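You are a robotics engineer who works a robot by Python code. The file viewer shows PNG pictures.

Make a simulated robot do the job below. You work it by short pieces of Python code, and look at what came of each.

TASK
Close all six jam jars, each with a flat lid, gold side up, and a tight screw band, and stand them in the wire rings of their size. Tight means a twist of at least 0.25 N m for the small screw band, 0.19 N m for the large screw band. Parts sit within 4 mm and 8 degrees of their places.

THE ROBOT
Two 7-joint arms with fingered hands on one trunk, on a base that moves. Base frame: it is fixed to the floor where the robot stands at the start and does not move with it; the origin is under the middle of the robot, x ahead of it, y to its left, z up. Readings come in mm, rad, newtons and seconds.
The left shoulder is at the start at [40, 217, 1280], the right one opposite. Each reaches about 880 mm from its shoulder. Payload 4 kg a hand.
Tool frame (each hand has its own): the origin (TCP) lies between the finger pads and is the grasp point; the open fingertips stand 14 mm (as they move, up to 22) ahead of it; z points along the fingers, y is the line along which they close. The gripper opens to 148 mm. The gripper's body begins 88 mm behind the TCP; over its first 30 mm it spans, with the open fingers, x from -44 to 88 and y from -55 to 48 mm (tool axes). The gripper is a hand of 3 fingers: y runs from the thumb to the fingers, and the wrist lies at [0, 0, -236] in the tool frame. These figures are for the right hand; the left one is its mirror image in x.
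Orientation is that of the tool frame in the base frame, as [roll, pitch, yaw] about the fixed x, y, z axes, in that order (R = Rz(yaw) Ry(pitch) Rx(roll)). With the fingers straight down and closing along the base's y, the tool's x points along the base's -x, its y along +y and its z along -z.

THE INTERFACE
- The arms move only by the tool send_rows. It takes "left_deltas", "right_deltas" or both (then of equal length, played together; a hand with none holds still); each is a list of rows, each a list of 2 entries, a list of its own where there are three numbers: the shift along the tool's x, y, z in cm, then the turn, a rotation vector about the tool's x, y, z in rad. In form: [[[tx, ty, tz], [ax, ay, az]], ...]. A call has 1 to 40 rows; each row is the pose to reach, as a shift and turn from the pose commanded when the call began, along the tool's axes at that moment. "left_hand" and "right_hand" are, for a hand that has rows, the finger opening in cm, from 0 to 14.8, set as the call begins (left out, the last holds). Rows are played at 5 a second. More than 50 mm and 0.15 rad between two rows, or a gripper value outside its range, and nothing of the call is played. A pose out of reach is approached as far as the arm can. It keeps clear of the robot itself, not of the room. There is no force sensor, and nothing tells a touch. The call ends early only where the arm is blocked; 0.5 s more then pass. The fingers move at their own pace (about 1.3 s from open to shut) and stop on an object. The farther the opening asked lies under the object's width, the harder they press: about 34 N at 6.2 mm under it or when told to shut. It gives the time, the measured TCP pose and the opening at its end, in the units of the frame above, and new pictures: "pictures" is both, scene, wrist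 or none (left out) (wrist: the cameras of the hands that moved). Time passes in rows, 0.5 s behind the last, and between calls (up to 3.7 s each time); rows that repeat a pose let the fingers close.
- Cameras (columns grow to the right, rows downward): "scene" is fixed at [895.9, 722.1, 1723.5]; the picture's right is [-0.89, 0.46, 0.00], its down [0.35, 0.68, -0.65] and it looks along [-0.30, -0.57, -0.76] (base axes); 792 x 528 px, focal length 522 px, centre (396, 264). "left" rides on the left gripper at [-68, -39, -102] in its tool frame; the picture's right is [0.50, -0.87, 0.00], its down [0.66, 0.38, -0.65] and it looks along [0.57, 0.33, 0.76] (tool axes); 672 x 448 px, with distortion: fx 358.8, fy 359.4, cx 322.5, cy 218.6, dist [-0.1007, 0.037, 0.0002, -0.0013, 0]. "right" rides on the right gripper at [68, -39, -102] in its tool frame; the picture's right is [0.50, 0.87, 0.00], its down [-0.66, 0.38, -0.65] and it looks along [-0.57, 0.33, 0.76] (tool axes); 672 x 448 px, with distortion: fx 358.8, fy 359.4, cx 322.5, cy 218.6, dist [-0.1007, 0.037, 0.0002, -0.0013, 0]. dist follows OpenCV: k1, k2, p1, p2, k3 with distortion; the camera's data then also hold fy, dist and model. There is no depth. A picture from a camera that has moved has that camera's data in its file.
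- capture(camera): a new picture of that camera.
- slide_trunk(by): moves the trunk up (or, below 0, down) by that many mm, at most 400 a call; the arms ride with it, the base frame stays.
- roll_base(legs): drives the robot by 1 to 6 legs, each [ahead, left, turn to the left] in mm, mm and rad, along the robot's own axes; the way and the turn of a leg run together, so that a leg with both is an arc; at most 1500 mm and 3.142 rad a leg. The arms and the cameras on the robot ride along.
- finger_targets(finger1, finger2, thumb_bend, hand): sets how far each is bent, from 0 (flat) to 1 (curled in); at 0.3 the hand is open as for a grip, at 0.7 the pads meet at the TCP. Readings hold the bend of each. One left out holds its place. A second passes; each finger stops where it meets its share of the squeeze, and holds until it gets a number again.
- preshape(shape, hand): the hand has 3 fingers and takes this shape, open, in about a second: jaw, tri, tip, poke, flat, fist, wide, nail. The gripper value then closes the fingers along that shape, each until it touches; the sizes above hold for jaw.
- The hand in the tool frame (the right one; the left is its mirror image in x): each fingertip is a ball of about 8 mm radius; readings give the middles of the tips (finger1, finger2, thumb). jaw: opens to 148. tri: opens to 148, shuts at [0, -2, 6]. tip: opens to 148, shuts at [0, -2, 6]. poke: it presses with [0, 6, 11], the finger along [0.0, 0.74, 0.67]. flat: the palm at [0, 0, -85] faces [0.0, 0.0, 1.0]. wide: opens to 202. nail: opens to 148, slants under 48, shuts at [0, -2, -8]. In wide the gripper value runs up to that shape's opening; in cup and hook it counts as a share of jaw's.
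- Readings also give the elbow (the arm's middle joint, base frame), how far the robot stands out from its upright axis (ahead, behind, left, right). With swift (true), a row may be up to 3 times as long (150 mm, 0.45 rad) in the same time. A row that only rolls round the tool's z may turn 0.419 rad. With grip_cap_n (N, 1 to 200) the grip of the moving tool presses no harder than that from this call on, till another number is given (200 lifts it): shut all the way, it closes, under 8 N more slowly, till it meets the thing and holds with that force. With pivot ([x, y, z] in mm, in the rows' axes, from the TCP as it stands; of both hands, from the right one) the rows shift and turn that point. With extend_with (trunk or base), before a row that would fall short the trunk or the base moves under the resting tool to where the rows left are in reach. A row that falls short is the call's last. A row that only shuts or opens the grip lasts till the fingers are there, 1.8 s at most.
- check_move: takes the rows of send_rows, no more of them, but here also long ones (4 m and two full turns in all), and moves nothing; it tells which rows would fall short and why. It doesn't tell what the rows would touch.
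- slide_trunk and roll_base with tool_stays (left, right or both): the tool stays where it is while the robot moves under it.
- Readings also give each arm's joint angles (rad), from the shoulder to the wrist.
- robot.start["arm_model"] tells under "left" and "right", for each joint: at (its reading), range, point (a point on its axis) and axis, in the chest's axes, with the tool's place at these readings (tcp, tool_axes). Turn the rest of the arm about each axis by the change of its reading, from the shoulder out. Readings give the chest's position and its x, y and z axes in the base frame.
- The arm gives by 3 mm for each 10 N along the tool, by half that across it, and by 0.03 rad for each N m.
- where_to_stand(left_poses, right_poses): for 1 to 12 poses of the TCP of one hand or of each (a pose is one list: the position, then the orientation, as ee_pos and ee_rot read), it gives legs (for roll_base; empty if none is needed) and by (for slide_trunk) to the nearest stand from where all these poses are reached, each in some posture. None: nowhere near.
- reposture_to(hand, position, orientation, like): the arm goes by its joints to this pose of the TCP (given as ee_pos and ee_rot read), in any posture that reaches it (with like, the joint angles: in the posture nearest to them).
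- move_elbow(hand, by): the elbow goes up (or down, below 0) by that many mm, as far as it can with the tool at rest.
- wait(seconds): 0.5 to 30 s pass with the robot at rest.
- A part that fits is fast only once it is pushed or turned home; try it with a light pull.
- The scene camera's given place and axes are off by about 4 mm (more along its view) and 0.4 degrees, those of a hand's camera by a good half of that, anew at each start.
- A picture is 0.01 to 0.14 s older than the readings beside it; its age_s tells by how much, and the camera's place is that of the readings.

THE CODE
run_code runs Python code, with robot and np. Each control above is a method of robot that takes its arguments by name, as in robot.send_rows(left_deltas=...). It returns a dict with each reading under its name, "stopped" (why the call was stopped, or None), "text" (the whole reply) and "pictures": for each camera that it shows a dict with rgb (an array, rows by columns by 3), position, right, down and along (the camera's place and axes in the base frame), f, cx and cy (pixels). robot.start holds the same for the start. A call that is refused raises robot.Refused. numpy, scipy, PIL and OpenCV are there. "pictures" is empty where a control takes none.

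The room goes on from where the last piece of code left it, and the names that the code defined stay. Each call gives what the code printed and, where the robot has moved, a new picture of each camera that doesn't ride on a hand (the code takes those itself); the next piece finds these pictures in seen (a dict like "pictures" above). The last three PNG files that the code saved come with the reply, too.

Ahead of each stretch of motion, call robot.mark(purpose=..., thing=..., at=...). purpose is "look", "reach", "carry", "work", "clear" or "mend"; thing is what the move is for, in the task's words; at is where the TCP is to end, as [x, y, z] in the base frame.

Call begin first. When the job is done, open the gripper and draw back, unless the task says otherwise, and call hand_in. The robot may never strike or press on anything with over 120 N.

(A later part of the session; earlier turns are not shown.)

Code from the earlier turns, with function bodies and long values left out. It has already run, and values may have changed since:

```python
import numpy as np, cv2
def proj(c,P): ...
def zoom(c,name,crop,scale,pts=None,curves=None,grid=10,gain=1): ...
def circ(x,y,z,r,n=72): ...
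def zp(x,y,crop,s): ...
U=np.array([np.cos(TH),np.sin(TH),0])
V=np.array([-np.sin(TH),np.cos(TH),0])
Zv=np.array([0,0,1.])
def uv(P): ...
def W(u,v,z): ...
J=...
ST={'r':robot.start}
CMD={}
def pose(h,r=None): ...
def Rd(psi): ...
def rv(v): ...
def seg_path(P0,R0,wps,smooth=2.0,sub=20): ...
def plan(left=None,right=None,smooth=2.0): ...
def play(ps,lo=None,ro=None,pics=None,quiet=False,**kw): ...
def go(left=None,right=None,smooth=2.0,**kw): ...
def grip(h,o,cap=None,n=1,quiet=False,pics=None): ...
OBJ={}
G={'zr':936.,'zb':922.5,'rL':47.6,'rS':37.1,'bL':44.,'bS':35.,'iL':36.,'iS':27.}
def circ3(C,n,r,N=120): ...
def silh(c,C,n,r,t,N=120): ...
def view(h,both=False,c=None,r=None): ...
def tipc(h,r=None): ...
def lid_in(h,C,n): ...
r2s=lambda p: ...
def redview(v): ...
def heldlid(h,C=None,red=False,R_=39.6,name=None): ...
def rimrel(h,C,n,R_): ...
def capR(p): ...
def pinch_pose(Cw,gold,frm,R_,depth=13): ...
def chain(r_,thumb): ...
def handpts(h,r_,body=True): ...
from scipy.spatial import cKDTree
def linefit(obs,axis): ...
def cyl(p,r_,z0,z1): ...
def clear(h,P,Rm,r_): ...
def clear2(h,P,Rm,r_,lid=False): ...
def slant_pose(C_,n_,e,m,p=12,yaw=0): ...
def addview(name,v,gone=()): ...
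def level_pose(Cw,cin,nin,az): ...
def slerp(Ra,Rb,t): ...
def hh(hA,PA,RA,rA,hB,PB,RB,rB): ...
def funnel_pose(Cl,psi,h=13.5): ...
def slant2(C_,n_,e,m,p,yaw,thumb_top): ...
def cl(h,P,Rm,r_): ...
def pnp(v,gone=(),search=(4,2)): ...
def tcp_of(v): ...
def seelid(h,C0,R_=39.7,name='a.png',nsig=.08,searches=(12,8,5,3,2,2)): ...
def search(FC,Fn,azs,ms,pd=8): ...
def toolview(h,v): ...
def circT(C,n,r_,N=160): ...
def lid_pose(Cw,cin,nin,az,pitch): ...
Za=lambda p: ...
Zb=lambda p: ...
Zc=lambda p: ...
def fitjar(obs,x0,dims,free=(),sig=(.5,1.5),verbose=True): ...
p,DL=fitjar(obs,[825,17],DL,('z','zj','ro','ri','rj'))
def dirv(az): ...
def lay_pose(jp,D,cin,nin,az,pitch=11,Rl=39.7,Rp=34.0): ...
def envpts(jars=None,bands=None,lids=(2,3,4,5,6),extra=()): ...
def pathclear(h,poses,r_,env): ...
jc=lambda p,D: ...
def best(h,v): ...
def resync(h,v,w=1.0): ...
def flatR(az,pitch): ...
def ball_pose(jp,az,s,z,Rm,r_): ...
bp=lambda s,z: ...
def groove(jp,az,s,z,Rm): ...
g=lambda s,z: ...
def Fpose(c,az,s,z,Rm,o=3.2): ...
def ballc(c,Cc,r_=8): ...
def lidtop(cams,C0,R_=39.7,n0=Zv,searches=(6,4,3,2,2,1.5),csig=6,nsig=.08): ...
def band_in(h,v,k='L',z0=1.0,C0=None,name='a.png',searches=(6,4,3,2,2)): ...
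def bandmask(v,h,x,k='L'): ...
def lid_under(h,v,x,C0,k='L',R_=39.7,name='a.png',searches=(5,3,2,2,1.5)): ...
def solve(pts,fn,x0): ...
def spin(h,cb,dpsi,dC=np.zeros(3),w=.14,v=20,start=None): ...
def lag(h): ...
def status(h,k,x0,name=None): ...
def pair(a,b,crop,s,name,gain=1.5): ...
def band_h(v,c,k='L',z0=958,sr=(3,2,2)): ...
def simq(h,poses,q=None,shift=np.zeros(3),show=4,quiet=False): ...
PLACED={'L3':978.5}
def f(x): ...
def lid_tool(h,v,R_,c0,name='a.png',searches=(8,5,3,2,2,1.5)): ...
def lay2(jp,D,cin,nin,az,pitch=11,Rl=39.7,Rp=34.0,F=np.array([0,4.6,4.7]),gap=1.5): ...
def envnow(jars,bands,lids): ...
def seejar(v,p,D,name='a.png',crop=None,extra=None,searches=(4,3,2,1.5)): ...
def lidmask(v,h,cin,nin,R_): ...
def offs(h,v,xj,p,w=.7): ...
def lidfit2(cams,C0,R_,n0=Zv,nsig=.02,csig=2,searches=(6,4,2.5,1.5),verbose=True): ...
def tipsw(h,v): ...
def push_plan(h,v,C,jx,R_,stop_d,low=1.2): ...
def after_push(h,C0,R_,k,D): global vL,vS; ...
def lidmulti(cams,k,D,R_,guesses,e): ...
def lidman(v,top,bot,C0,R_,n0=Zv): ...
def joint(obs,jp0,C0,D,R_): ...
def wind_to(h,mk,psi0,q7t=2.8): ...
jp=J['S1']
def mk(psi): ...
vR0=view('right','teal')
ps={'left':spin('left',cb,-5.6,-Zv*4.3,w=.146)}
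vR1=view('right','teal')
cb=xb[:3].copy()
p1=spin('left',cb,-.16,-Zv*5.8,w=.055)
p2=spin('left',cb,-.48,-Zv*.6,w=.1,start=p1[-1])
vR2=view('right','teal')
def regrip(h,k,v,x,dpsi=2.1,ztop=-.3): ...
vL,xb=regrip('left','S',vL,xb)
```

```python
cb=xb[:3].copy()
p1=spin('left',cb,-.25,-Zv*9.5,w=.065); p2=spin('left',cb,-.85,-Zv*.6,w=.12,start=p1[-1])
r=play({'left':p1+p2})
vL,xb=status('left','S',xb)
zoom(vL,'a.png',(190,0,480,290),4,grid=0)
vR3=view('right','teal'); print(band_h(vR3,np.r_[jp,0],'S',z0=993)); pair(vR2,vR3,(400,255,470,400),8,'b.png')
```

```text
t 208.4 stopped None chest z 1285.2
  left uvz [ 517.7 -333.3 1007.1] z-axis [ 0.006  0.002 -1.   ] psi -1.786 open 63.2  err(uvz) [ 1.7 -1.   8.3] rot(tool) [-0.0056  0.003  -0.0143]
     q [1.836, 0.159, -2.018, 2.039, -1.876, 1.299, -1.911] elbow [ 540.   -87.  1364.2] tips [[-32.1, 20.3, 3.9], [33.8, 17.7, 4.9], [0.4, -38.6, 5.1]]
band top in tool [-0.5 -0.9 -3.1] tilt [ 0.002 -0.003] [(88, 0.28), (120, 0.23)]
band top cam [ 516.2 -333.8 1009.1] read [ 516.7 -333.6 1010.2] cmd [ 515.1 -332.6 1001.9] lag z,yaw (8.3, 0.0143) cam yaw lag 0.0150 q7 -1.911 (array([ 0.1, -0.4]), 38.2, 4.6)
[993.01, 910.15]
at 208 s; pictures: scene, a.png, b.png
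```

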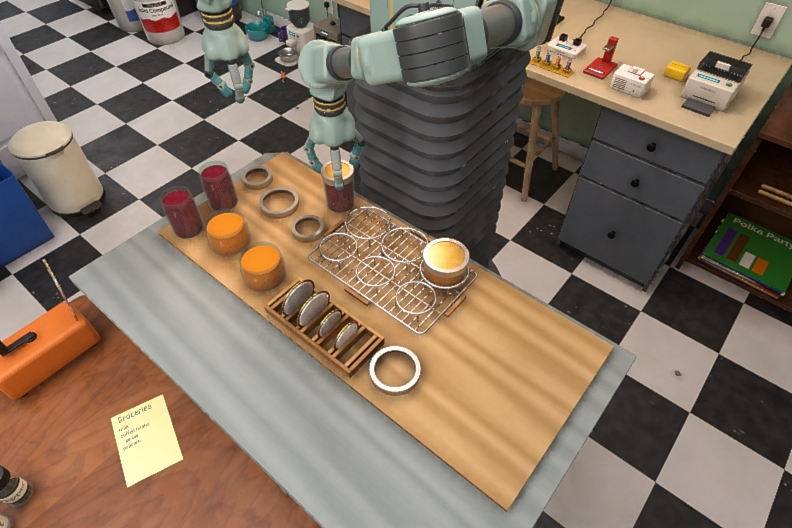

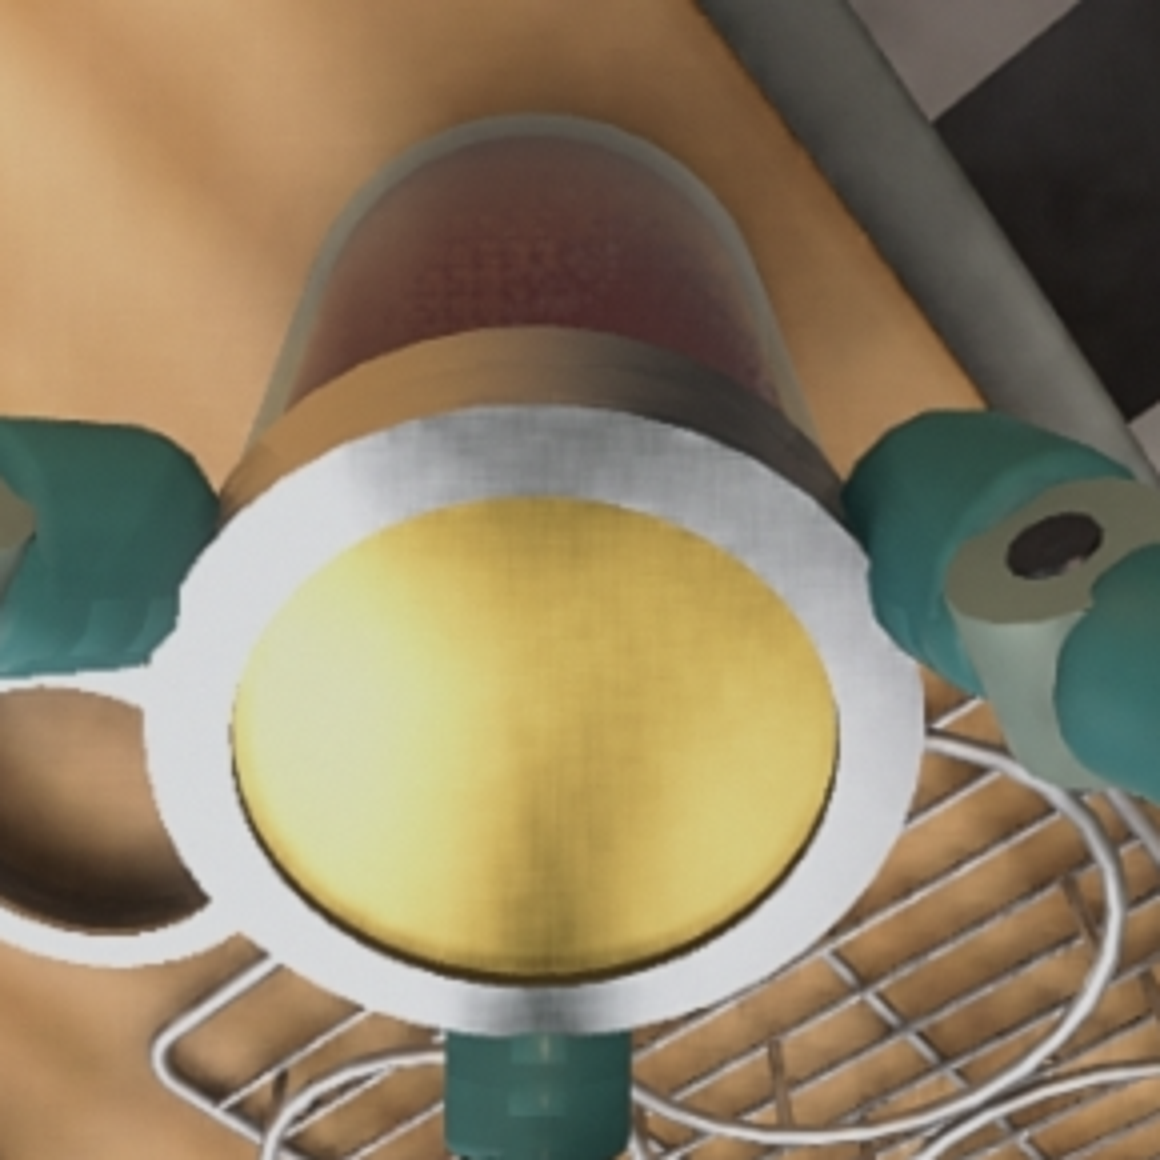

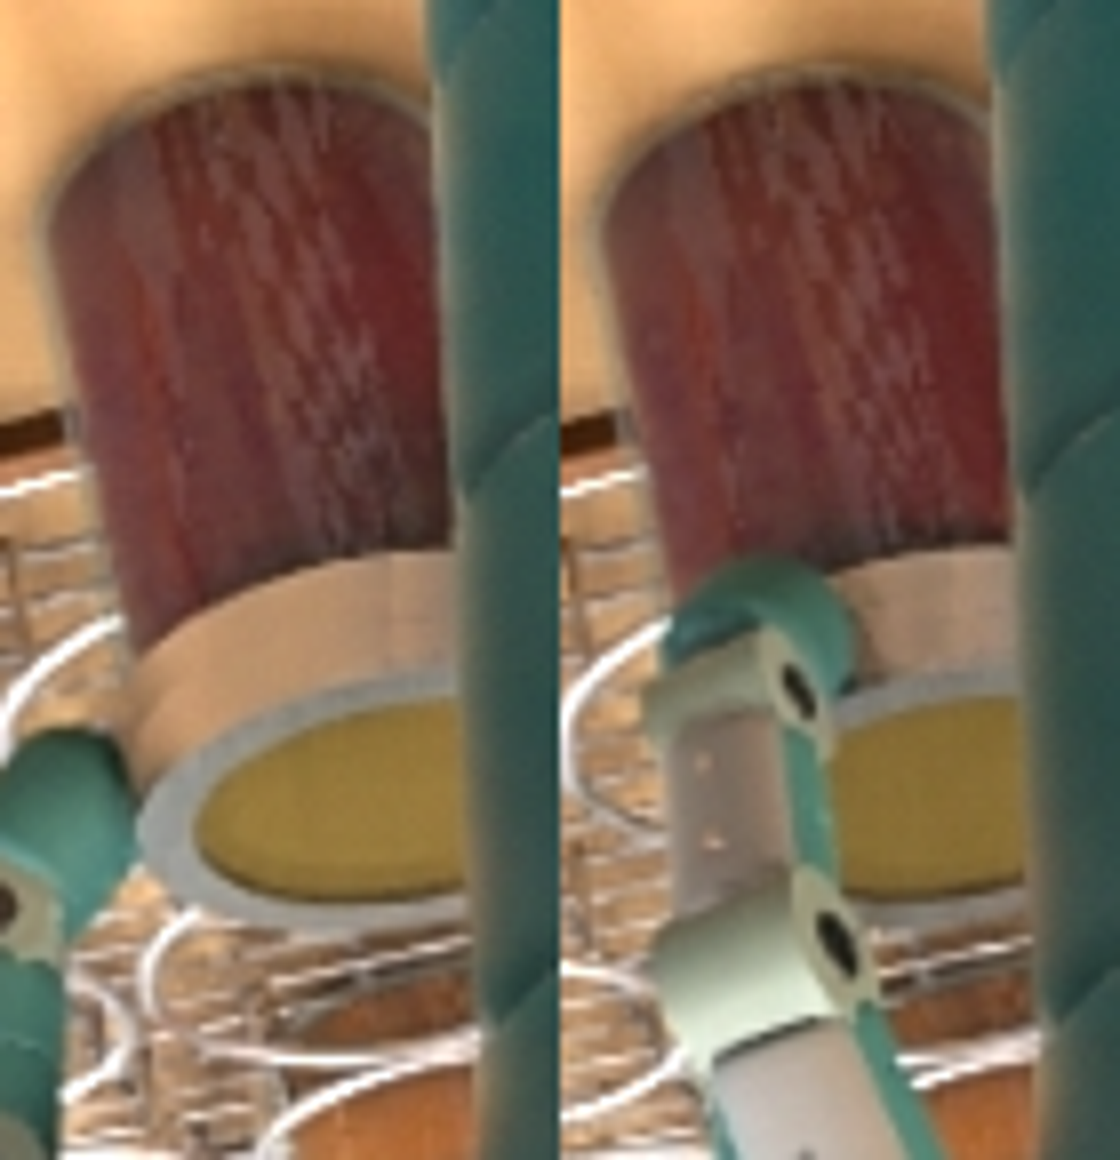

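```python
cb=xb[:3].copy()
r=play({'left':spin('left',cb,-.4,-Zv*3.2,w=.09)})
vL,xb=status('left','S',xb)
vR4=view('right','teal'); print(band_h(vR4,np.r_[jp,0],'S',z0=993))
```

```text
t 210.0 stopped None chest z 1284.7
  left uvz [ 516.4 -334.2 1005.4] z-axis [ 0.003  0.011 -1.   ] psi -2.183 open 63.6  err(uvz) [ 0.3 -1.4  9.8] rot(tool) [ 0.0037  0.011  -0.0173]
     q [1.862, 0.138, -2.053, 2.032, -1.84, 1.253, -2.302] elbow [ 538.8  -91.1 1378.1] tips [[-28.0, 23.6, 3.5], [37.7, 16.4, 5.4], [0.4, -38.6, 5.1]]
band top in tool [ 1.6 -0.9 -3.9] tilt [-0.002 -0.013] [(87, 0.29), (120, 0.19)]
band top cam [ 516.7 -330.9 1008.7] read [ 516.6 -332.4 1009.4] cmd [ 516.4 -330.9  999.6] lag z,yaw (9.8, 0.0173) cam yaw lag 0.0160 q7 -2.302 (array([2.7, 0. ]), 38.7, 4.7)
[994.34, 911.84]
at 210 s; pictures: scene
```

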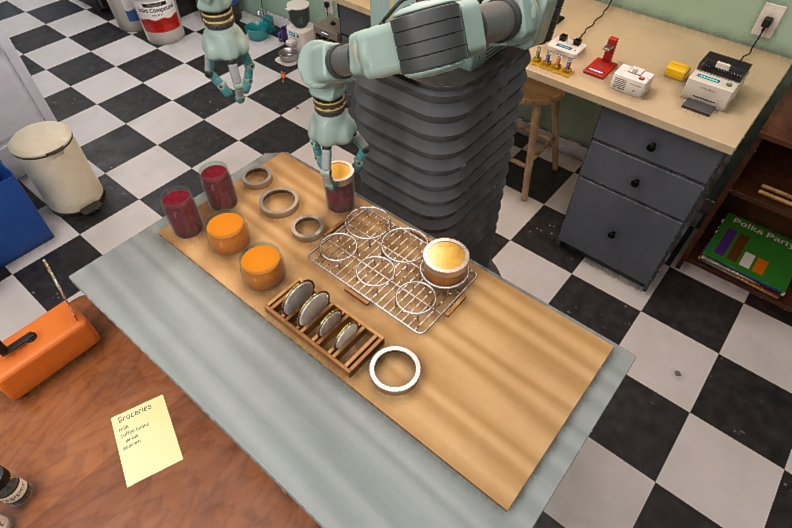

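```python
HJ={'L':64.3,'S':100.3}; RB={'L':41.5,'S':32.6}
def carry_jar(h,k,v,x,ring,psi,via=(),up=14,show=True):
    cb=x[:3].copy(); P0,R0_=CMD[h]; Pa=best(h,v)[0]; R1=Rd(psi)
    Ph=np.r_[ring,949.5+HJ[k]]-R1@cb
    pts=[np.r_[Pa[:2],Ph[2]+up*.5]]+[np.r_[p[:2],Ph[2]+up] for p in via]+[Ph+Zv*up*.6+(np.r_[via[-1][:2],Ph[2]]-Ph if via else np.r_[Pa[:2],Ph[2]]-Ph)*.15,Ph]
    L=np.r_[0,np.cumsum([np.linalg.norm(b-a) for a,b in zip(pts[:-1],pts[1:])])]; psi0=np.arctan2(-R0_[:,1]@U,R0_[:,1]@V); d=psi-psi0
    return pts,L,Pa,R0_,d
def carry_plan(h,k,v,x,ring,dpsi,via=(),up=14):
    cb=x[:3].copy(); P0,R0_=CMD[h]; Pa=best(h,v)[0]; R1=rv(Zv*dpsi)@R0_
    Ph=np.r_[ring,949.5+HJ[k]]-R1@cb; last=np.r_[(via[-1] if via else Pa)[:2],Ph[2]]
    pts=[np.r_[Pa[:2],Ph[2]-8]]+[np.r_[p[:2],Ph[2]+up] for p in via]+[Ph+Zv*up*.7+(last-Ph)*.18,Ph]
    L=np.array([np.linalg.norm(b-a) for a,b in zip(pts[:-1],pts[1:])]); L/=L.sum()
    wp=[(np.r_[Pa[:2]*.5+P0[:2]*.5,Pa[2]+2],None,5,.1),(pts[0],None,11,.1)]+[(p,float(-dpsi*l),24 if i<len(L)-1 else 13,.12) for i,(p,l) in enumerate(zip(pts[1:],L))]
    return {h:seg_path(P0,R0_,wp,2.5)}
def jar_clear(h,k,ps,x,env):
    t=cKDTree(env); out=[]
    for P,Rm in ps[h]:
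        c=P+Rm@x[:3]; out.append(t.query(cyl(c,RB[k],c[2]-HJ[k],c[2]))[0].min())
    return np.round(out,0)
def over_ring(h,k,x,key,gone,name='a.png'):
    v,x=status(h,k,x); v['xmask']=bandmask(v,h,x,k)
    P_,R_=tcp_of(v); Cb=P_+R_@x[:3]; ax=R_@rv([x[3],x[4],0])[:,2]
    m=np.zeros(v['rgb'].shape[:2],np.uint8); cv2.fillConvexPoly(m,cv2.convexHull(np.round(proj(v,np.r_[circ3(Cb,-ax,G['b'+k]),circ3(Cb+ax*HJ[k],-ax,RB[k])])).astype(np.int32)),1); v['xmask']=cv2.dilate(m,np.ones((3,3),np.uint8))
    for kk,zt in PLACED.items():
        m=np.zeros(v['rgb'].shape[:2],np.uint8); X=np.r_[circ(*J[kk],zt,G['b'+kk[0]]),circ(*J[kk],938,RB[kk[0]])]
        if ((X-v['position'])@v['along']).min()>30 and (np.linalg.norm(X-v['position'],axis=1)/((X-v['position'])@v['along'])).max()<2: cv2.fillConvexPoly(m,cv2.convexHull(np.round(proj(v,X)).astype(np.int32)),1); v['xmask']=np.maximum(v['xmask'],m)
    vv,e=pnp(v,gone=gone); P_,R_=tcp_of(vv); Cb=P_+R_@x[:3]; ax=R_@rv([x[3],x[4],0])[:,2]; foot=Cb+ax*HJ[k]
    print('pnp',np.round(e,1),'foot',uv(foot),'foot-ring',uv(foot[:2]-OBJ[key]),'axis',uv(ax*100)[:2])
    zoom(vv,name,(150,0,520,260),4,grid=0,curves=[circ(*OBJ[q],G['zr'],G[q[:2]]) for q in OBJ if q[0]=='r']+[circ3(foot,-ax,RB[k],60)])
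    return v,x,foot
ring=OBJ['rS3']; ps=carry_plan('left','S',vL,xb,ring,2.18,via=[W(630,-190,0)]); print(len(ps['left']),jar_clear('left','S',ps,xb,envnow(['L2'],['S2','L2'],(2,3,4,5)))); simq('left',ps['left'],show=8)
robot.mark(purpose='carry',thing='small jam jar',at=list(np.r_[ring,1012]))
r=play(ps)
GONE=['bL3','bS3']
vL,xb,foot=over_ring('left','S',np.r_[0.5,-.5,-2.5],'rS3',GONE)
```

```text
27 [26. 26. 25. 26. 26. 24. 16.  7. 10. 12. 14. 16. 18. 21. 23. 25. 25. 25.
 24. 24. 23. 22. 21. 17. 15. 13. 13.]
0 [ 1.84  0.15 -2.07  2.02 -1.85  1.23 -2.32] [ 539.9  -90.4 1369.4] 0.001
8 [ 1.92  0.28 -2.03  2.01 -1.75  1.31 -2.23] [ 525.   -44.2 1398.1] 0.002
16 [ 1.95  0.54 -2.1   1.81 -1.72  1.4  -1.8 ] [ 493.4   47.  1392.3] 0.001
24 [ 1.96  0.83 -2.17  1.78 -1.78  1.45 -1.25] [ 434.2  135.2 1372.6] 0.001
26 [ 1.96  0.85 -2.18  1.77 -1.79  1.45 -1.21] [ 430.4  139.9 1369.5] 0.0
t 216.5 stopped None chest z 1284.6
  left uvz [ 635.2  -30.6 1046.9] z-axis [-0.001 -0.001 -1.   ] psi -0.021 open 63.3  err(uvz) [ 0.5 -1.2  1. ] rot(tool) [0.0006 0.001  0.0016]
     q [1.969, 0.859, -2.164, 1.799, -1.803, 1.471, -1.185] elbow [ 427.1  144.4 1368.1] tips [[-28.0, 23.6, 3.5], [37.7, 14.5, 5.6], [0.4, -38.6, 5.1]]
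band top in tool [ 1.5 -0.7 -2.7] tilt [ 0.003 -0.016] [(87, 0.48), (120, 0.18)]
band top cam [ 632.8  -32.3 1049.2] read [ 633.6  -31.2 1049.6] cmd [ 633.1  -30.  1048.6] lag z,yaw (1.0, -0.0016) cam yaw lag -0.0016 q7 -1.185 (array([ 2.2, -0.2]), 38.4, 4.7)
pnp [-0.5  0.1 -0.1  0.4 -1.2 -0.3] foot [634.8 -32.1 949.1] foot-ring [ 1.8 -2. ] axis [ 1.6 -0.4]
at 216 s; pictures: scene, a.png
```

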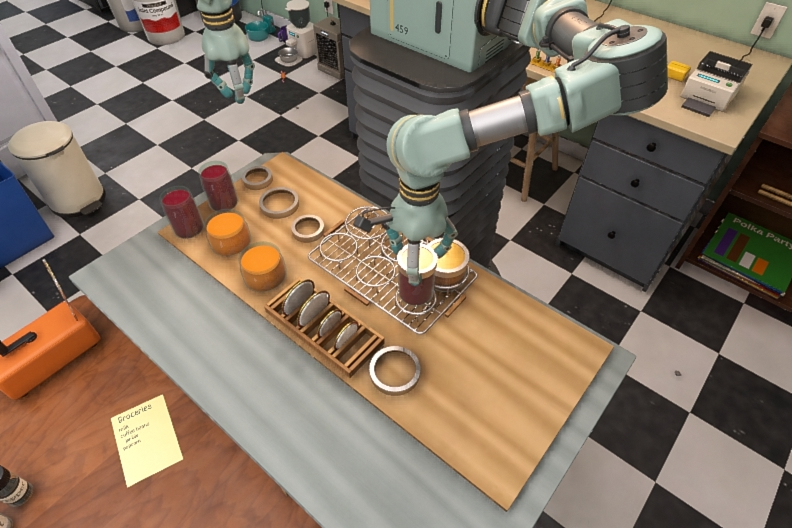

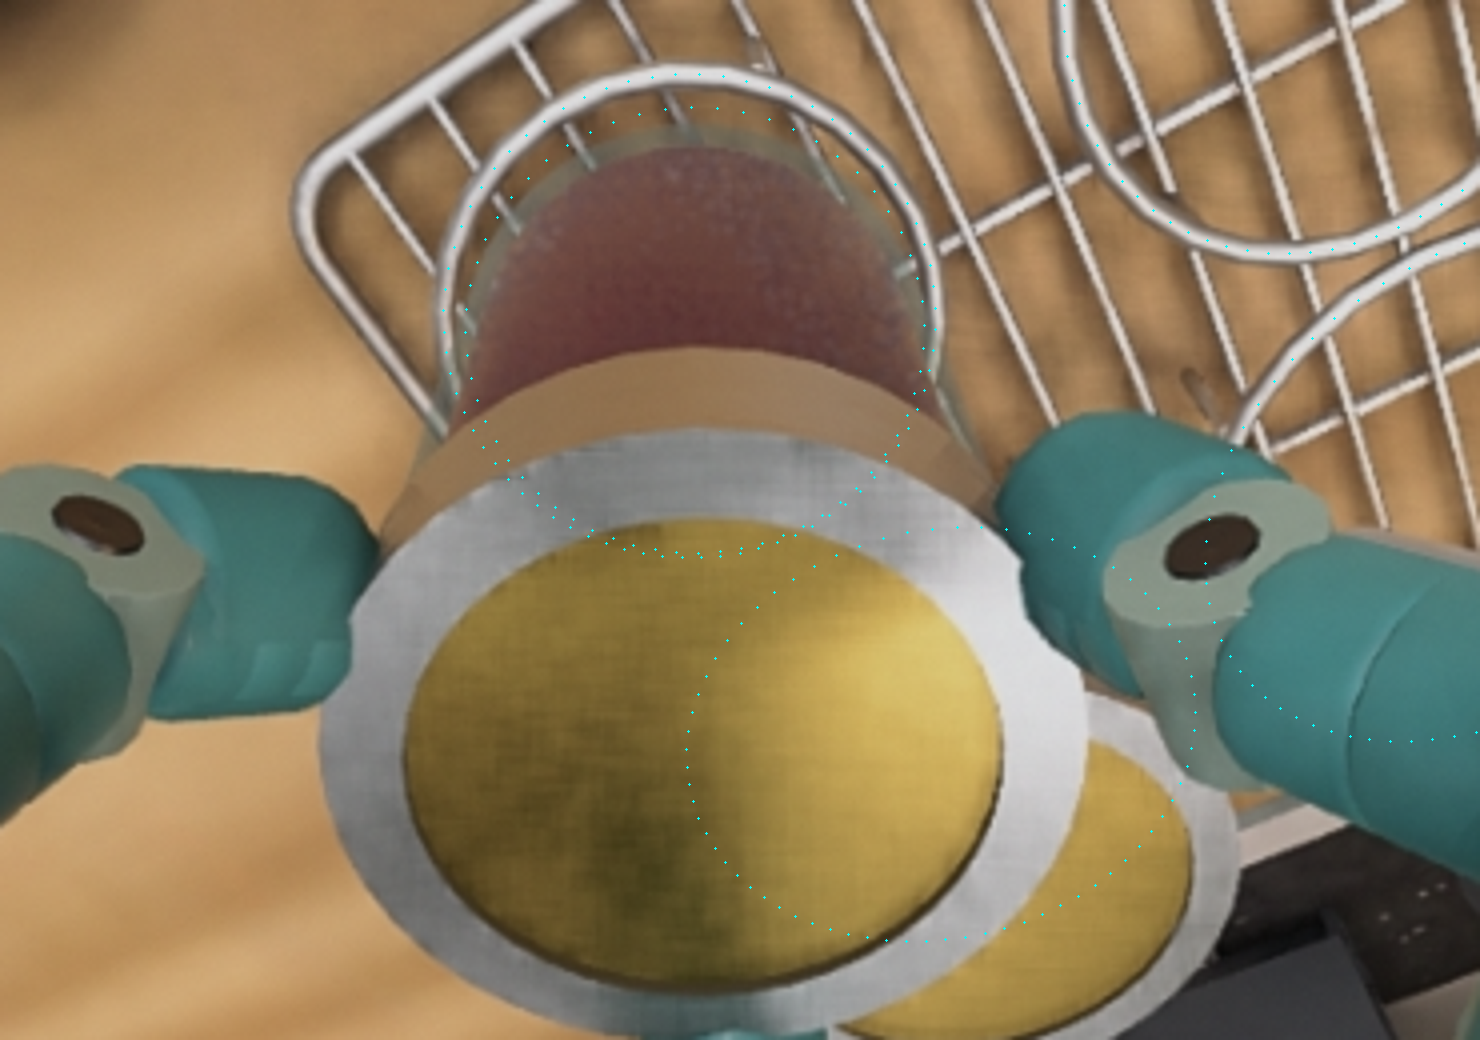

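```python
tv=toolview('left',vL)
def apex(C,r_): 
    a=np.linspace(0,2*np.pi,720); q=proj(tv,C+r_*np.c_[np.cos(a),np.sin(a),0*a]); i=q[:,1].argmin(); return np.round(q[i],1)
for r_ in (30,31,32,33): print(r_,apex(np.array([-.5-.3,-.9-.2,-3.1+100.3]),r_),'seen',zp(535,113,(190,0),4),'| now',apex(np.array([1.5-1.6,-.7-.3,-2.7+100.3]),r_),'seen',zp(700,122,(150,0),4))
def foot_fit(h,v,x,k,rf):
    """foot of the held jar in the tool frame, from its outline"""
    tv=toolview(h,v); a=np.linspace(0,2*np.pi,120,endpoint=False); c=x[:3]+rv([x[3],x[4],0])[:,2]*HJ[k]; c0=c.copy()
    to=tv['position'][:2]-c[:2]; to/=np.linalg.norm(to); sel=(np.cos(a)*to[0]+np.sin(a)*to[1])>.55
    cur=lambda c:c+rf*np.c_[np.cos(a),np.sin(a),0*a]
    return tv,cur,c
zoom(vL,'a.png',(250,10,400,120),9,grid=0,gain=1.2)
```

```text
30 [322.9  30.3] seen (323.25, 27.75) | now [323.4  31.4] seen (324.5, 30.0)
31 [322.9  28.2] seen (323.25, 27.75) | now [323.4  29.4] seen (324.5, 30.0)
32 [322.9  26.2] seen (323.25, 27.75) | now [323.4  27.3] seen (324.5, 30.0)
33 [322.9  24.1] seen (323.25, 27.75) | now [323.4  25.3] seen (324.5, 30.0)
at 216 s; pictures: a.png
```

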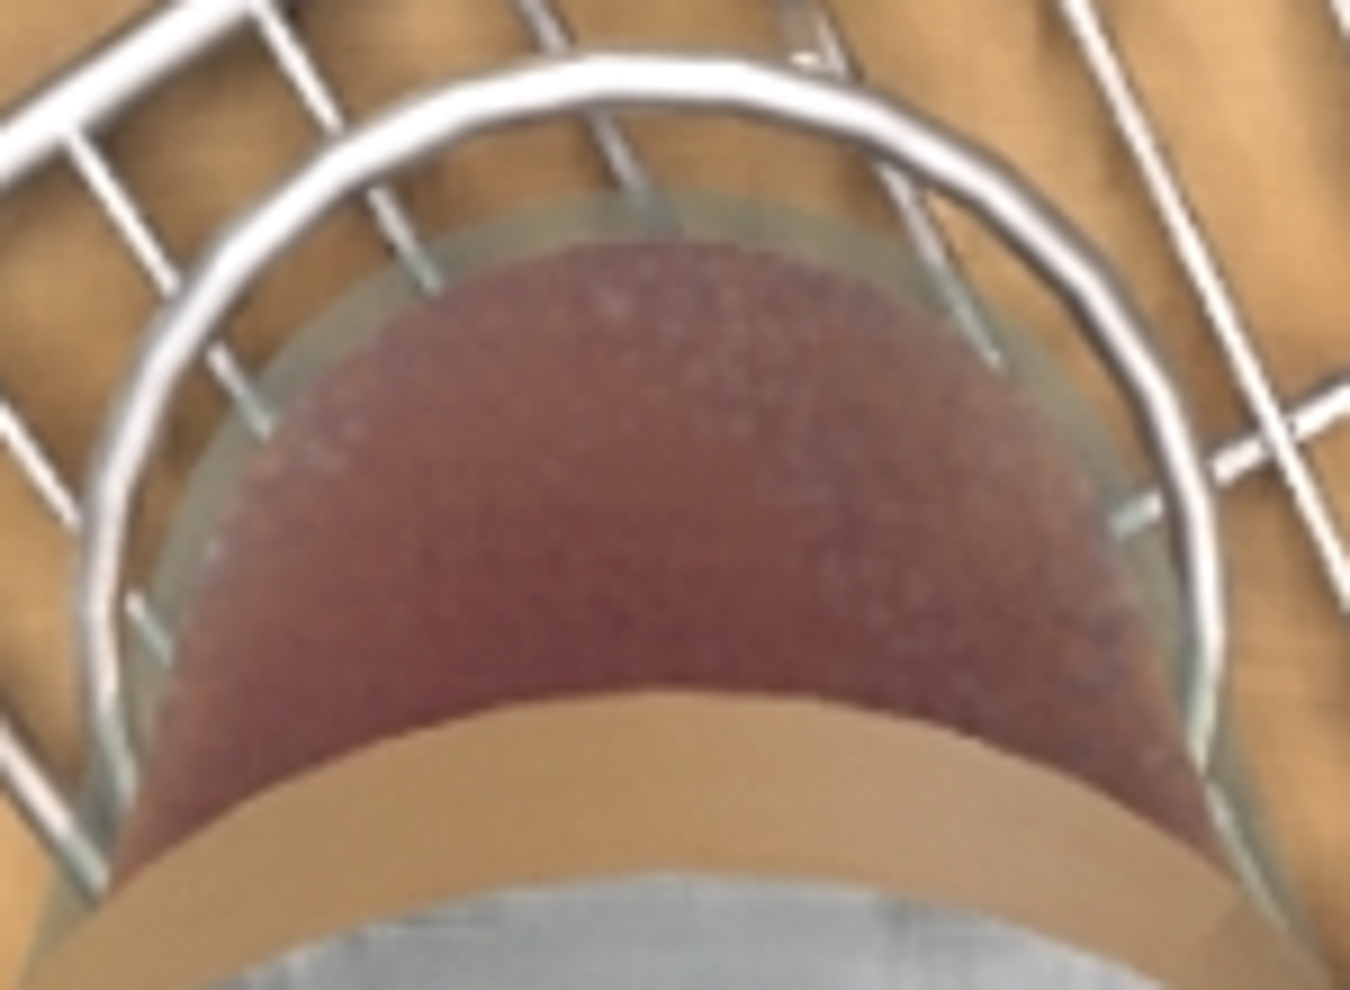

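```python
def set_down(h,k,x,foot,ring,ax,extra=1.0):
    P0,R0_=CMD[h]; fc=x[:3]+rv([x[3],x[4],0])[:,2]*HJ[k]; F0=P0+R0_@fc
    w=np.cross(ax,-Zv); R1=rv(w)@R0_; d=np.r_[ring-foot[:2],0]; drop=foot[2]-913.4+extra
    at=lambda dz:F0+d-Zv*dz-R1@fc
    return go(**{h:[(at(3),R1,3,.01),(at(drop-9),R1,8,.1),(at(drop),R1,3.5,.1)]},smooth=1.5,quiet=True)
foot2=foot+W(-.73,-.25,0)
r=set_down('left','S',xb,foot2,ring,-Zv+W(.012,-.006,0))
RB['S']=31.3
vL,xb,foot=over_ring('left','S',xb,'rS3',GONE)
```

```text
band top in tool [ 1.5 -0.5 -2.6] tilt [ 0.005 -0.011] [(90, 0.39), (120, 0.23)]
band top cam [ 635.9  -28.6 1014.4] read [ 635.3  -30.9 1014.2] cmd [ 633.2  -28.2 1011.8] lag z,yaw (2.4, -0.0016) cam yaw lag -0.0000 q7 -1.155 (array([ 2.2, -0.2]), 38.4, 4.5)
pnp [ 1.9 -0.1 -0.1  0.6 -0.5  1.7] foot [635.3 -30.3 914. ] foot-ring [ 2.3 -0.2] axis [ 0.2 -0. ]
at 218 s; pictures: scene, a.png
```

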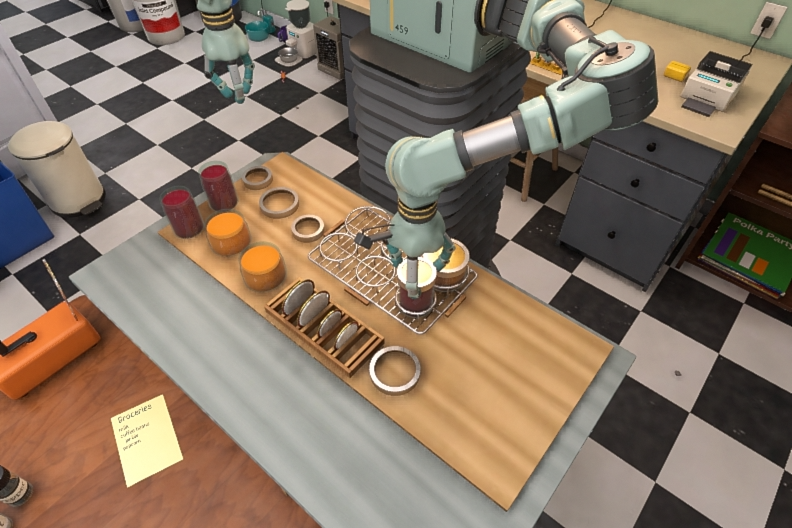

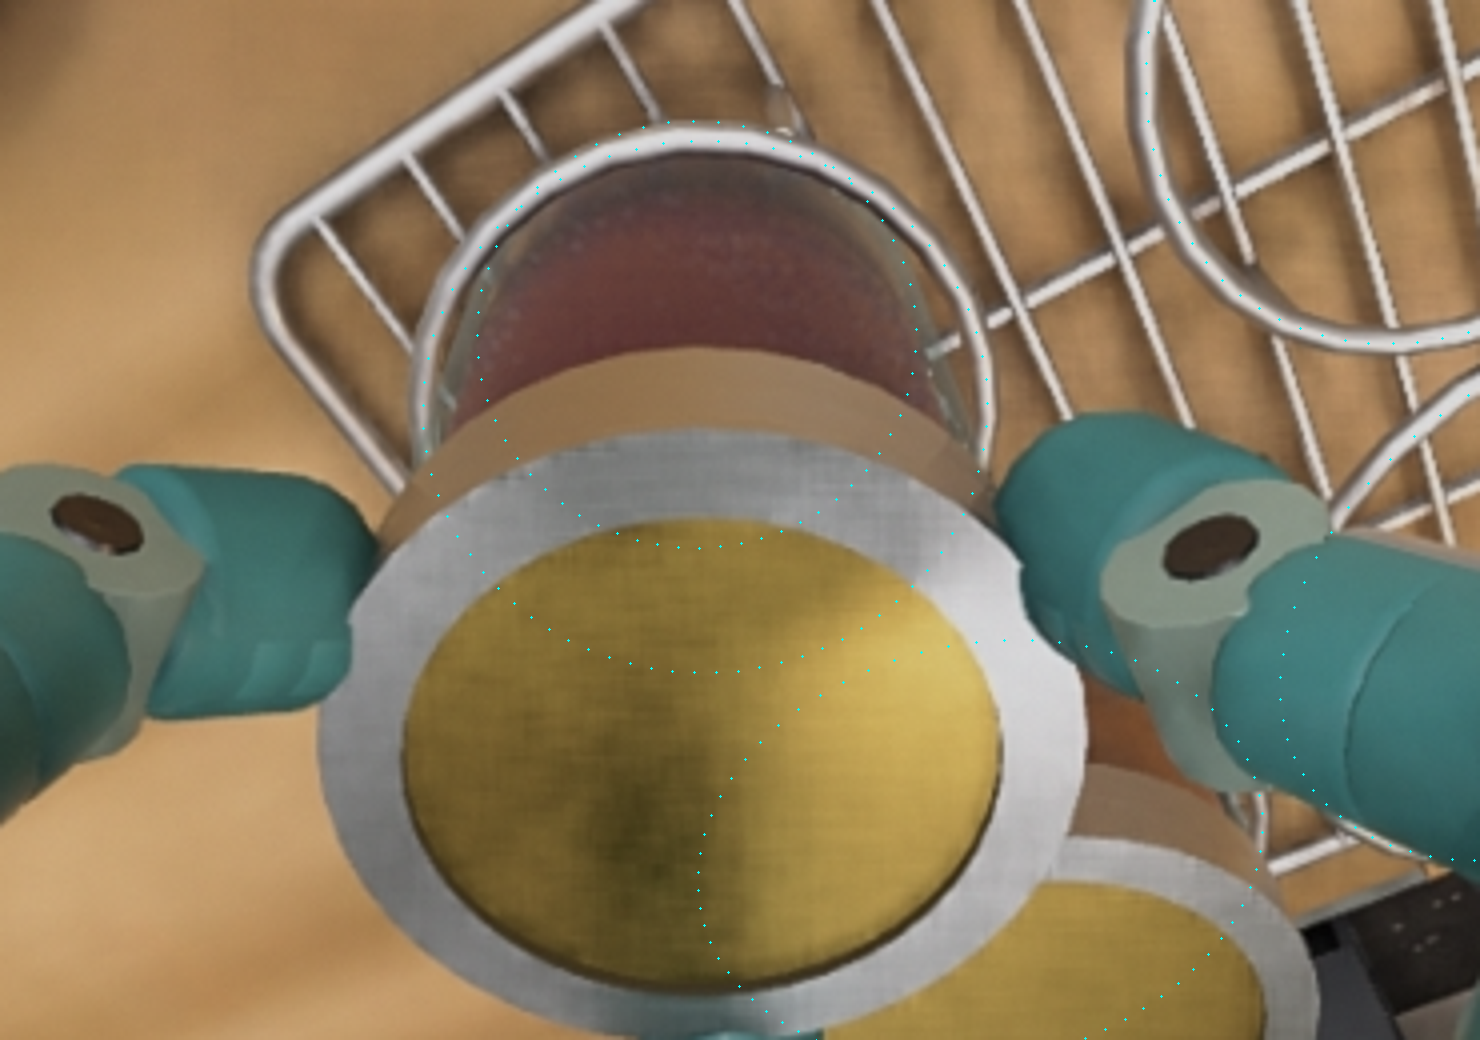

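```python
J['S1']=ring+W(1.5,0,0)[:2]; PLACED['S1']=1014
P0,R0_=CMD['left']
robot.mark(purpose='clear',thing='small jam jar',at=list(P0+Zv*45))
r=go(left=[(P0+Zv*1.5,None,5,.1)],smooth=1.0,quiet=True)
hov=W(779.5,-187,1026)
robot.mark(purpose='reach',thing='large flat lid',at=list(W(779.5,-187,985)))
ps=plan(left=[('hold',1.5),(P0+Zv*48,None,14,.1),(hov+Zv*30+(P0-hov)*[.2,.2,0],Rd(0),30,.1),(hov,Rd(0),15,.1)],smooth=2.0)
print(len(ps['left']),pathclear('left',ps['left'][3:],51,envnow(['L2','L1'],['S2','L2'],(2,3,4,5))))
r=play(ps,lo=86)
vL=view('left','teal'); vv,e=pnp(vL,gone=GONE+['rL3','rS3']); print(np.round(e,1),uv(tcp_of(vv)[0]),uv(tcp_of(vL)[0]))
zoom(vv,'a.png',(200,0,540,240),4,grid=0,curves=[silh(vv,W(779.5,v_,951),-V,39.7,1.8,60) for v_ in (-190.6,-150.6)],gain=1.2)
```

```text
17 (8.8, 0, 53, [635.0, -64.0, 1014.0])
t 224.3 stopped None chest z 1285.1
  left uvz [ 780.5 -190.7 1027.1] z-axis [-0.001  0.003 -1.   ] psi -0.001 open 85.7  err(uvz) [ 1.  -3.7  1.1] rot(tool) [-0.0026  0.001   0.0014]
     q [1.731, 0.258, -2.042, 1.0, -1.656, 1.552, -1.377] elbow [ 542.8  -48.7 1326.4] tips [[-42.9, 26.7, 6.3], [44.9, 24.7, 5.9], [-0.1, -51.6, 5.8]]
[ 0.3  0.4 -0.4  1.1  0.8 -0.2] [ 781.3 -191.  1027.4] [ 781.4 -190.7 1026.9]
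at 224 s; pictures: scene, a.png
```

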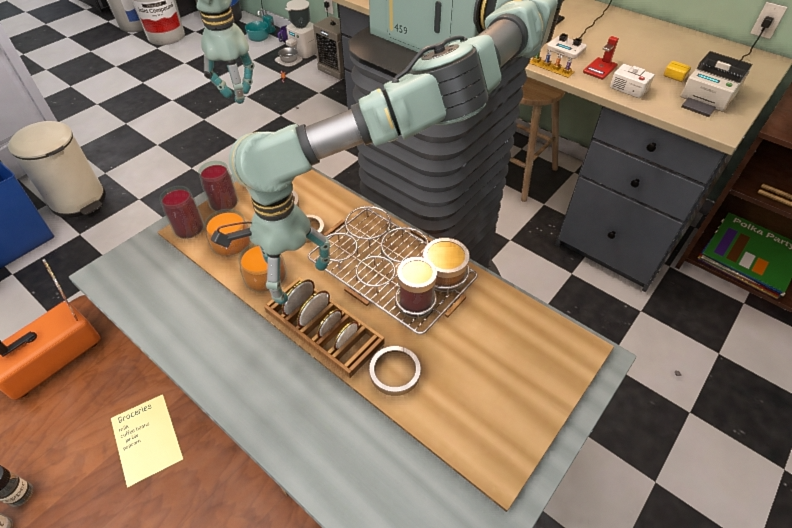

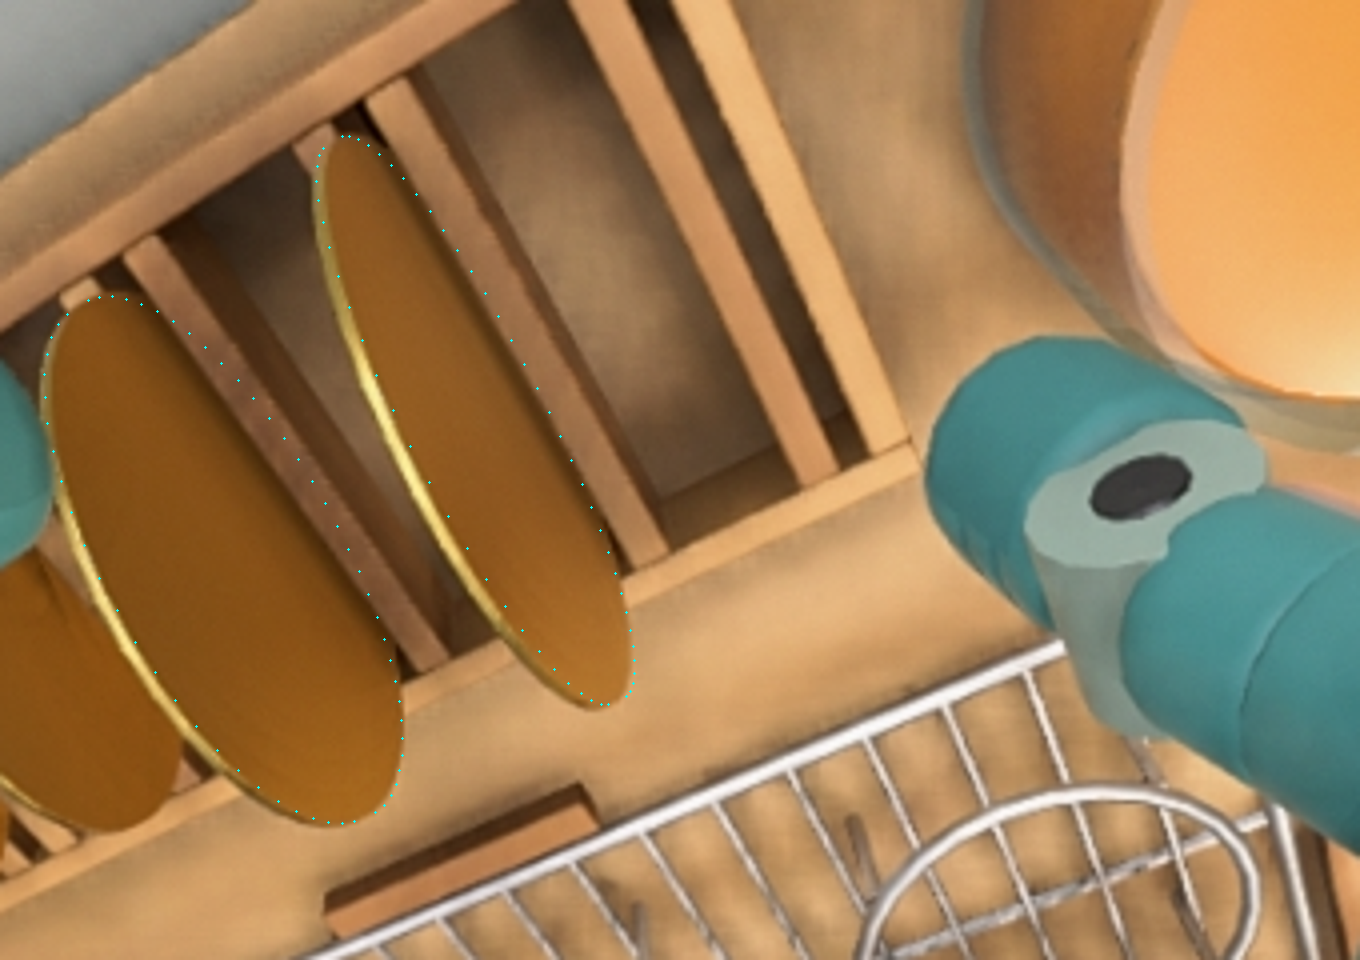

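```python
def pinch_lid(vv,lu,lv,top,R_,jar_at):
    off=CMD['left'][0]-(tcp_of(vv)[0]*.6+pose('left')[0]*.4); Pp=W(lu,lv+3.8,top-6.5)+off; P0=CMD['left'][0]
    go(left=[('hold',.5),(np.r_[Pp[:2],Pp[2]+30],Rd(0),6,.1),(Pp,Rd(0),8,.1)],smooth=1.5,lo=28,quiet=True)
    print('at pinch',uv(pose('left')[0]),'wanted',uv(Pp-off))
    grip('left',0,15,n=1,quiet=True); print(ST['r']['left_fingertips'])
    robot.mark(purpose='carry',thing=('large' if R_>35 else 'small')+' flat lid',at=list(jar_at))
    P0=CMD['left'][0]; go(left=[(P0+Zv*22,None,8,.1),(P0+Zv*(2*R_+12),None,18,.1)],smooth=1.5,quiet=True)
    v=view('left','teal'); return (v,)+lid_tool('left',v,R_,np.array([-3,-4,R_-7]))
vL,cin,nin=pinch_lid(vv,779.5,-189.9,991.2,39.7,np.r_[J['L2'],975])
```

```text
at pinch [ 780.1 -185.7  984.3] wanted [ 779.5 -186.1  984.7]
[[-8.1, 6.2, 5.5], [7.1, 4.4, 5.3], [0.0, -11.0, 5.7]]
lid in tool [ 2.  -3.6 31.9] [-0.009 -1.     0.009] 93 0.16
at 231 s; pictures: scene, a.png
```

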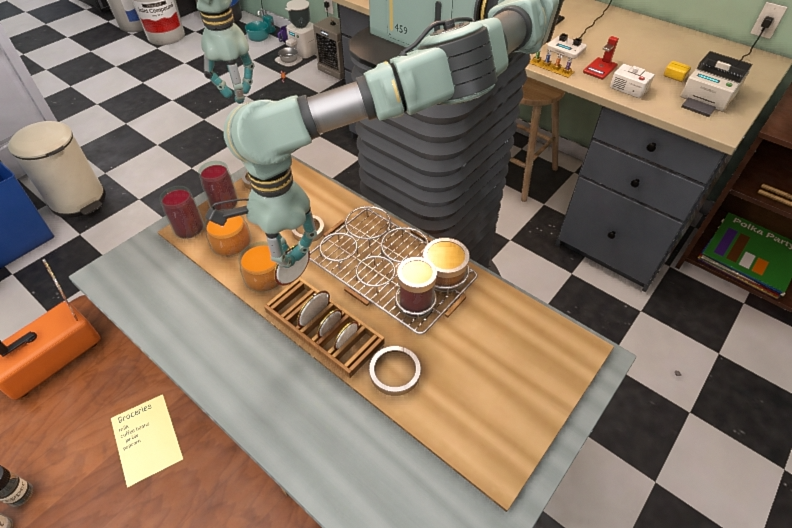

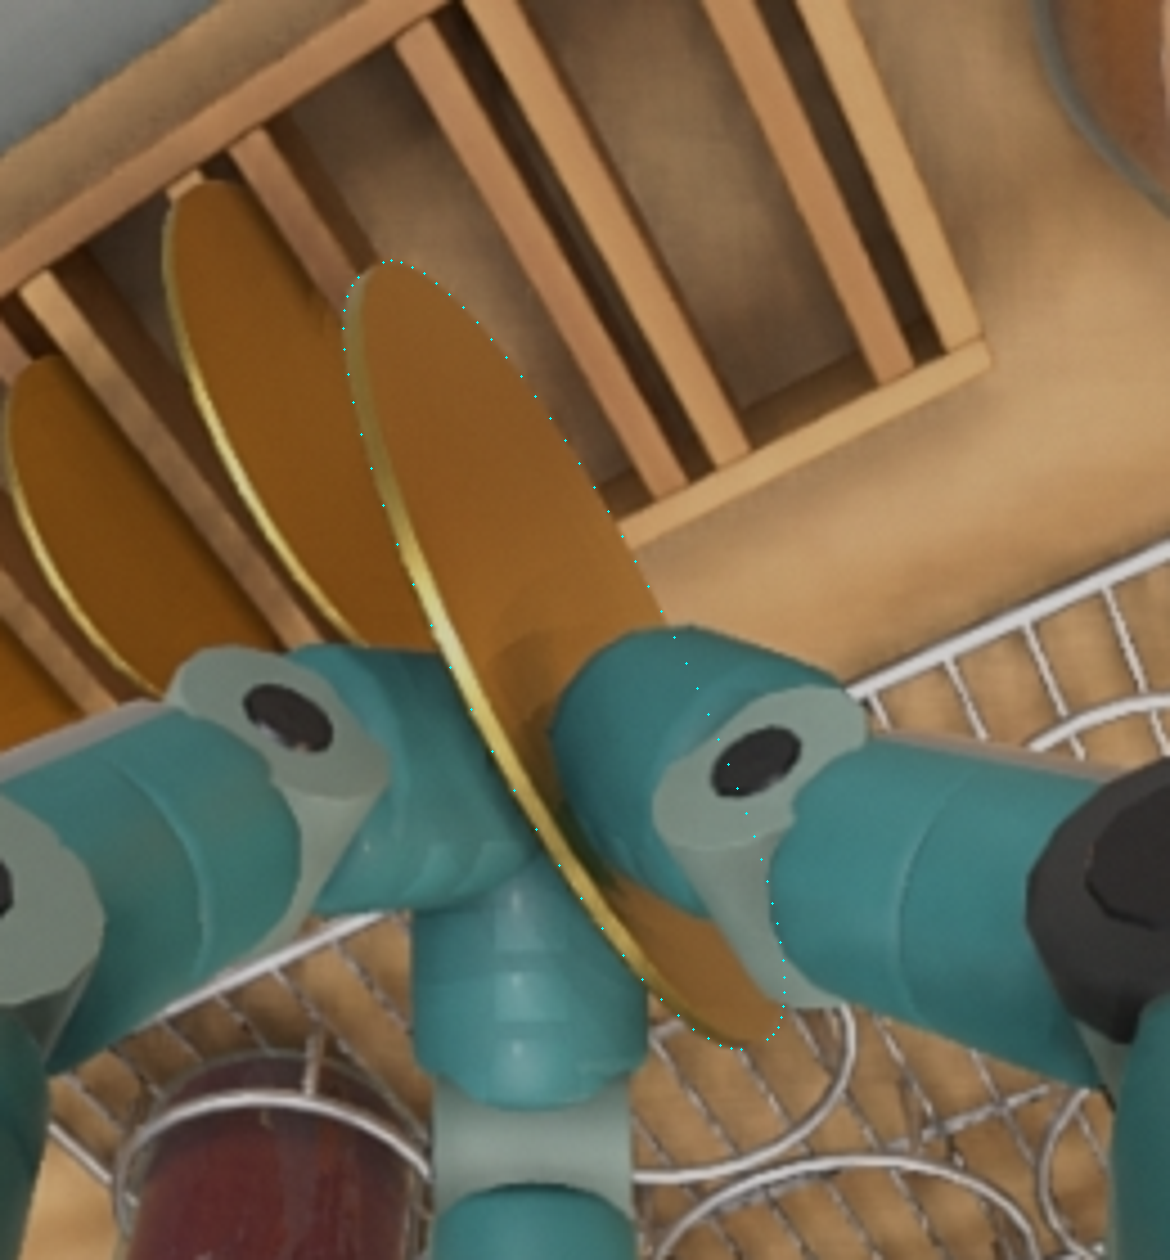

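```python
def lay_plan(k,D,cin,nin,az,R_,pitch=13,mid=None):
    Pq,Rq,d_,Cw=lay_pose(J[k],D,cin,nin,az,pitch=pitch,Rl=R_,Rp=R_-5.7)
    P0,R0_=CMD['left']; hov=Pq+Zv*30-dirv(az)*10+(P0-pose('left')[0])*.7
    m=mid if mid is not None else P0*.45+hov*.55+Zv*25
    ps=plan(left=[(m,slerp(R0_,Rq,.6),26,.13),(hov+Zv*14,Rq,26,.13),(hov,Rq,14,.1)],smooth=2.5)
    return ps,Pq,Rq,Cw
def lay_check(ps,k,D,cin,nin,az,R_,Pq,Rq,env,env2):
    t=cKDTree(env); Rg=flatR(az,20)
    print(az,len(ps['left']),'path',pathclear('left',ps['left'],10,env),'lid',round(min(t.query(circ3(P+Rm@cin,Rm@nin,R_))[0].min() for P,Rm in ps['left']),1),'release',pathclear('left',[(Pq-Zv*8,Rq),(Fpose(J[k],az,R_+32,D['z']-6,Rg),Rg)],20,env2))
    q=simq('left',ps['left']+[(Pq,Rq)],show=100); simq('left',[(Pq,slerp(Rq,Rg,.5)),(Pq,Rg)],q,show=100)
env=envnow(['S2','S3','L1','L2'],['L1','L2','S1','S2'],(3,4,5)); env2=envnow(['S2','S3','L1'],['L1','L2','S1','S2'],(3,4,5))
for az in (-15,-25,-35):
    ps,Pq,Rq,Cw=lay_plan('L2',DL,cin,nin,az,39.7); lay_check(ps,'L2',DL,cin,nin,az,39.7,Pq,Rq,env,env2)
```

```text
-15 18 path (24.8, 17, 35, [725.0, -298.0, 973.0]) lid 22.3 release (7.6, 0, 4, [669.0, -233.0, 938.0])
0 [ 1.8   0.29 -2.03  1.03 -1.64  1.6  -1.4 ] [ 537.3  -38.7 1355.9] 0.0
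18 [ 0.99  0.67 -1.19  2.01 -2.86  1.26  0.29] [ 426.9  142.9 1195.4] 0.661
0 [ 0.99  0.67 -1.19  2.   -2.86  1.26  0.29] [ 426.9  142.9 1195.4] 0.63
1 [ 0.99  0.67 -1.19  2.   -2.86  1.26  0.29] [ 426.9  142.9 1195.4] 0.604
-25 17 path (25.1, 16, 35, [727.0, -290.0, 973.0]) lid 22.3 release (10.5, 1, 5, [666.0, -215.0, 938.0])
0 [ 1.8   0.29 -2.03  1.02 -1.64  1.6  -1.4 ] [ 537.3  -38.4 1355.7] 0.0
17 [ 0.85  0.76 -1.04  1.99 -2.86  0.98  0.26] [ 395.4   58.2 1042.4] 0.464
0 [ 0.85  0.76 -1.04  1.99 -2.86  0.98  0.26] [ 395.4   58.2 1042.4] 0.409
1 [ 0.85  0.76 -1.04  1.98 -2.86  0.98  0.26] [ 395.4   58.2 1042.4] 0.358
-35 16 path (25.1, 15, 35, [729.0, -286.0, 973.0]) lid 22.3 release (9.8, 1, 23, [637.0, -267.0, 938.0])
0 [ 1.8   0.29 -2.03  1.02 -1.64  1.6  -1.4 ] [ 537.3  -38.1 1355.5] 0.0
16 [ 0.3   0.41 -0.56  1.87 -2.86  0.62 -0.08] [310.9  11.7 967. ] 0.0
0 [ 0.3   0.37 -0.5   1.9  -2.86  0.78 -0.19] [ 3.134e+02 -1.000e-01  9.634e+02] 0.001
1 [ 0.25  0.18 -0.28  1.92 -2.86  1.05 -0.54] [303.3 -59.7 943.8] 0.003
at 231 s; pictures: none, as the robot has not moved
```

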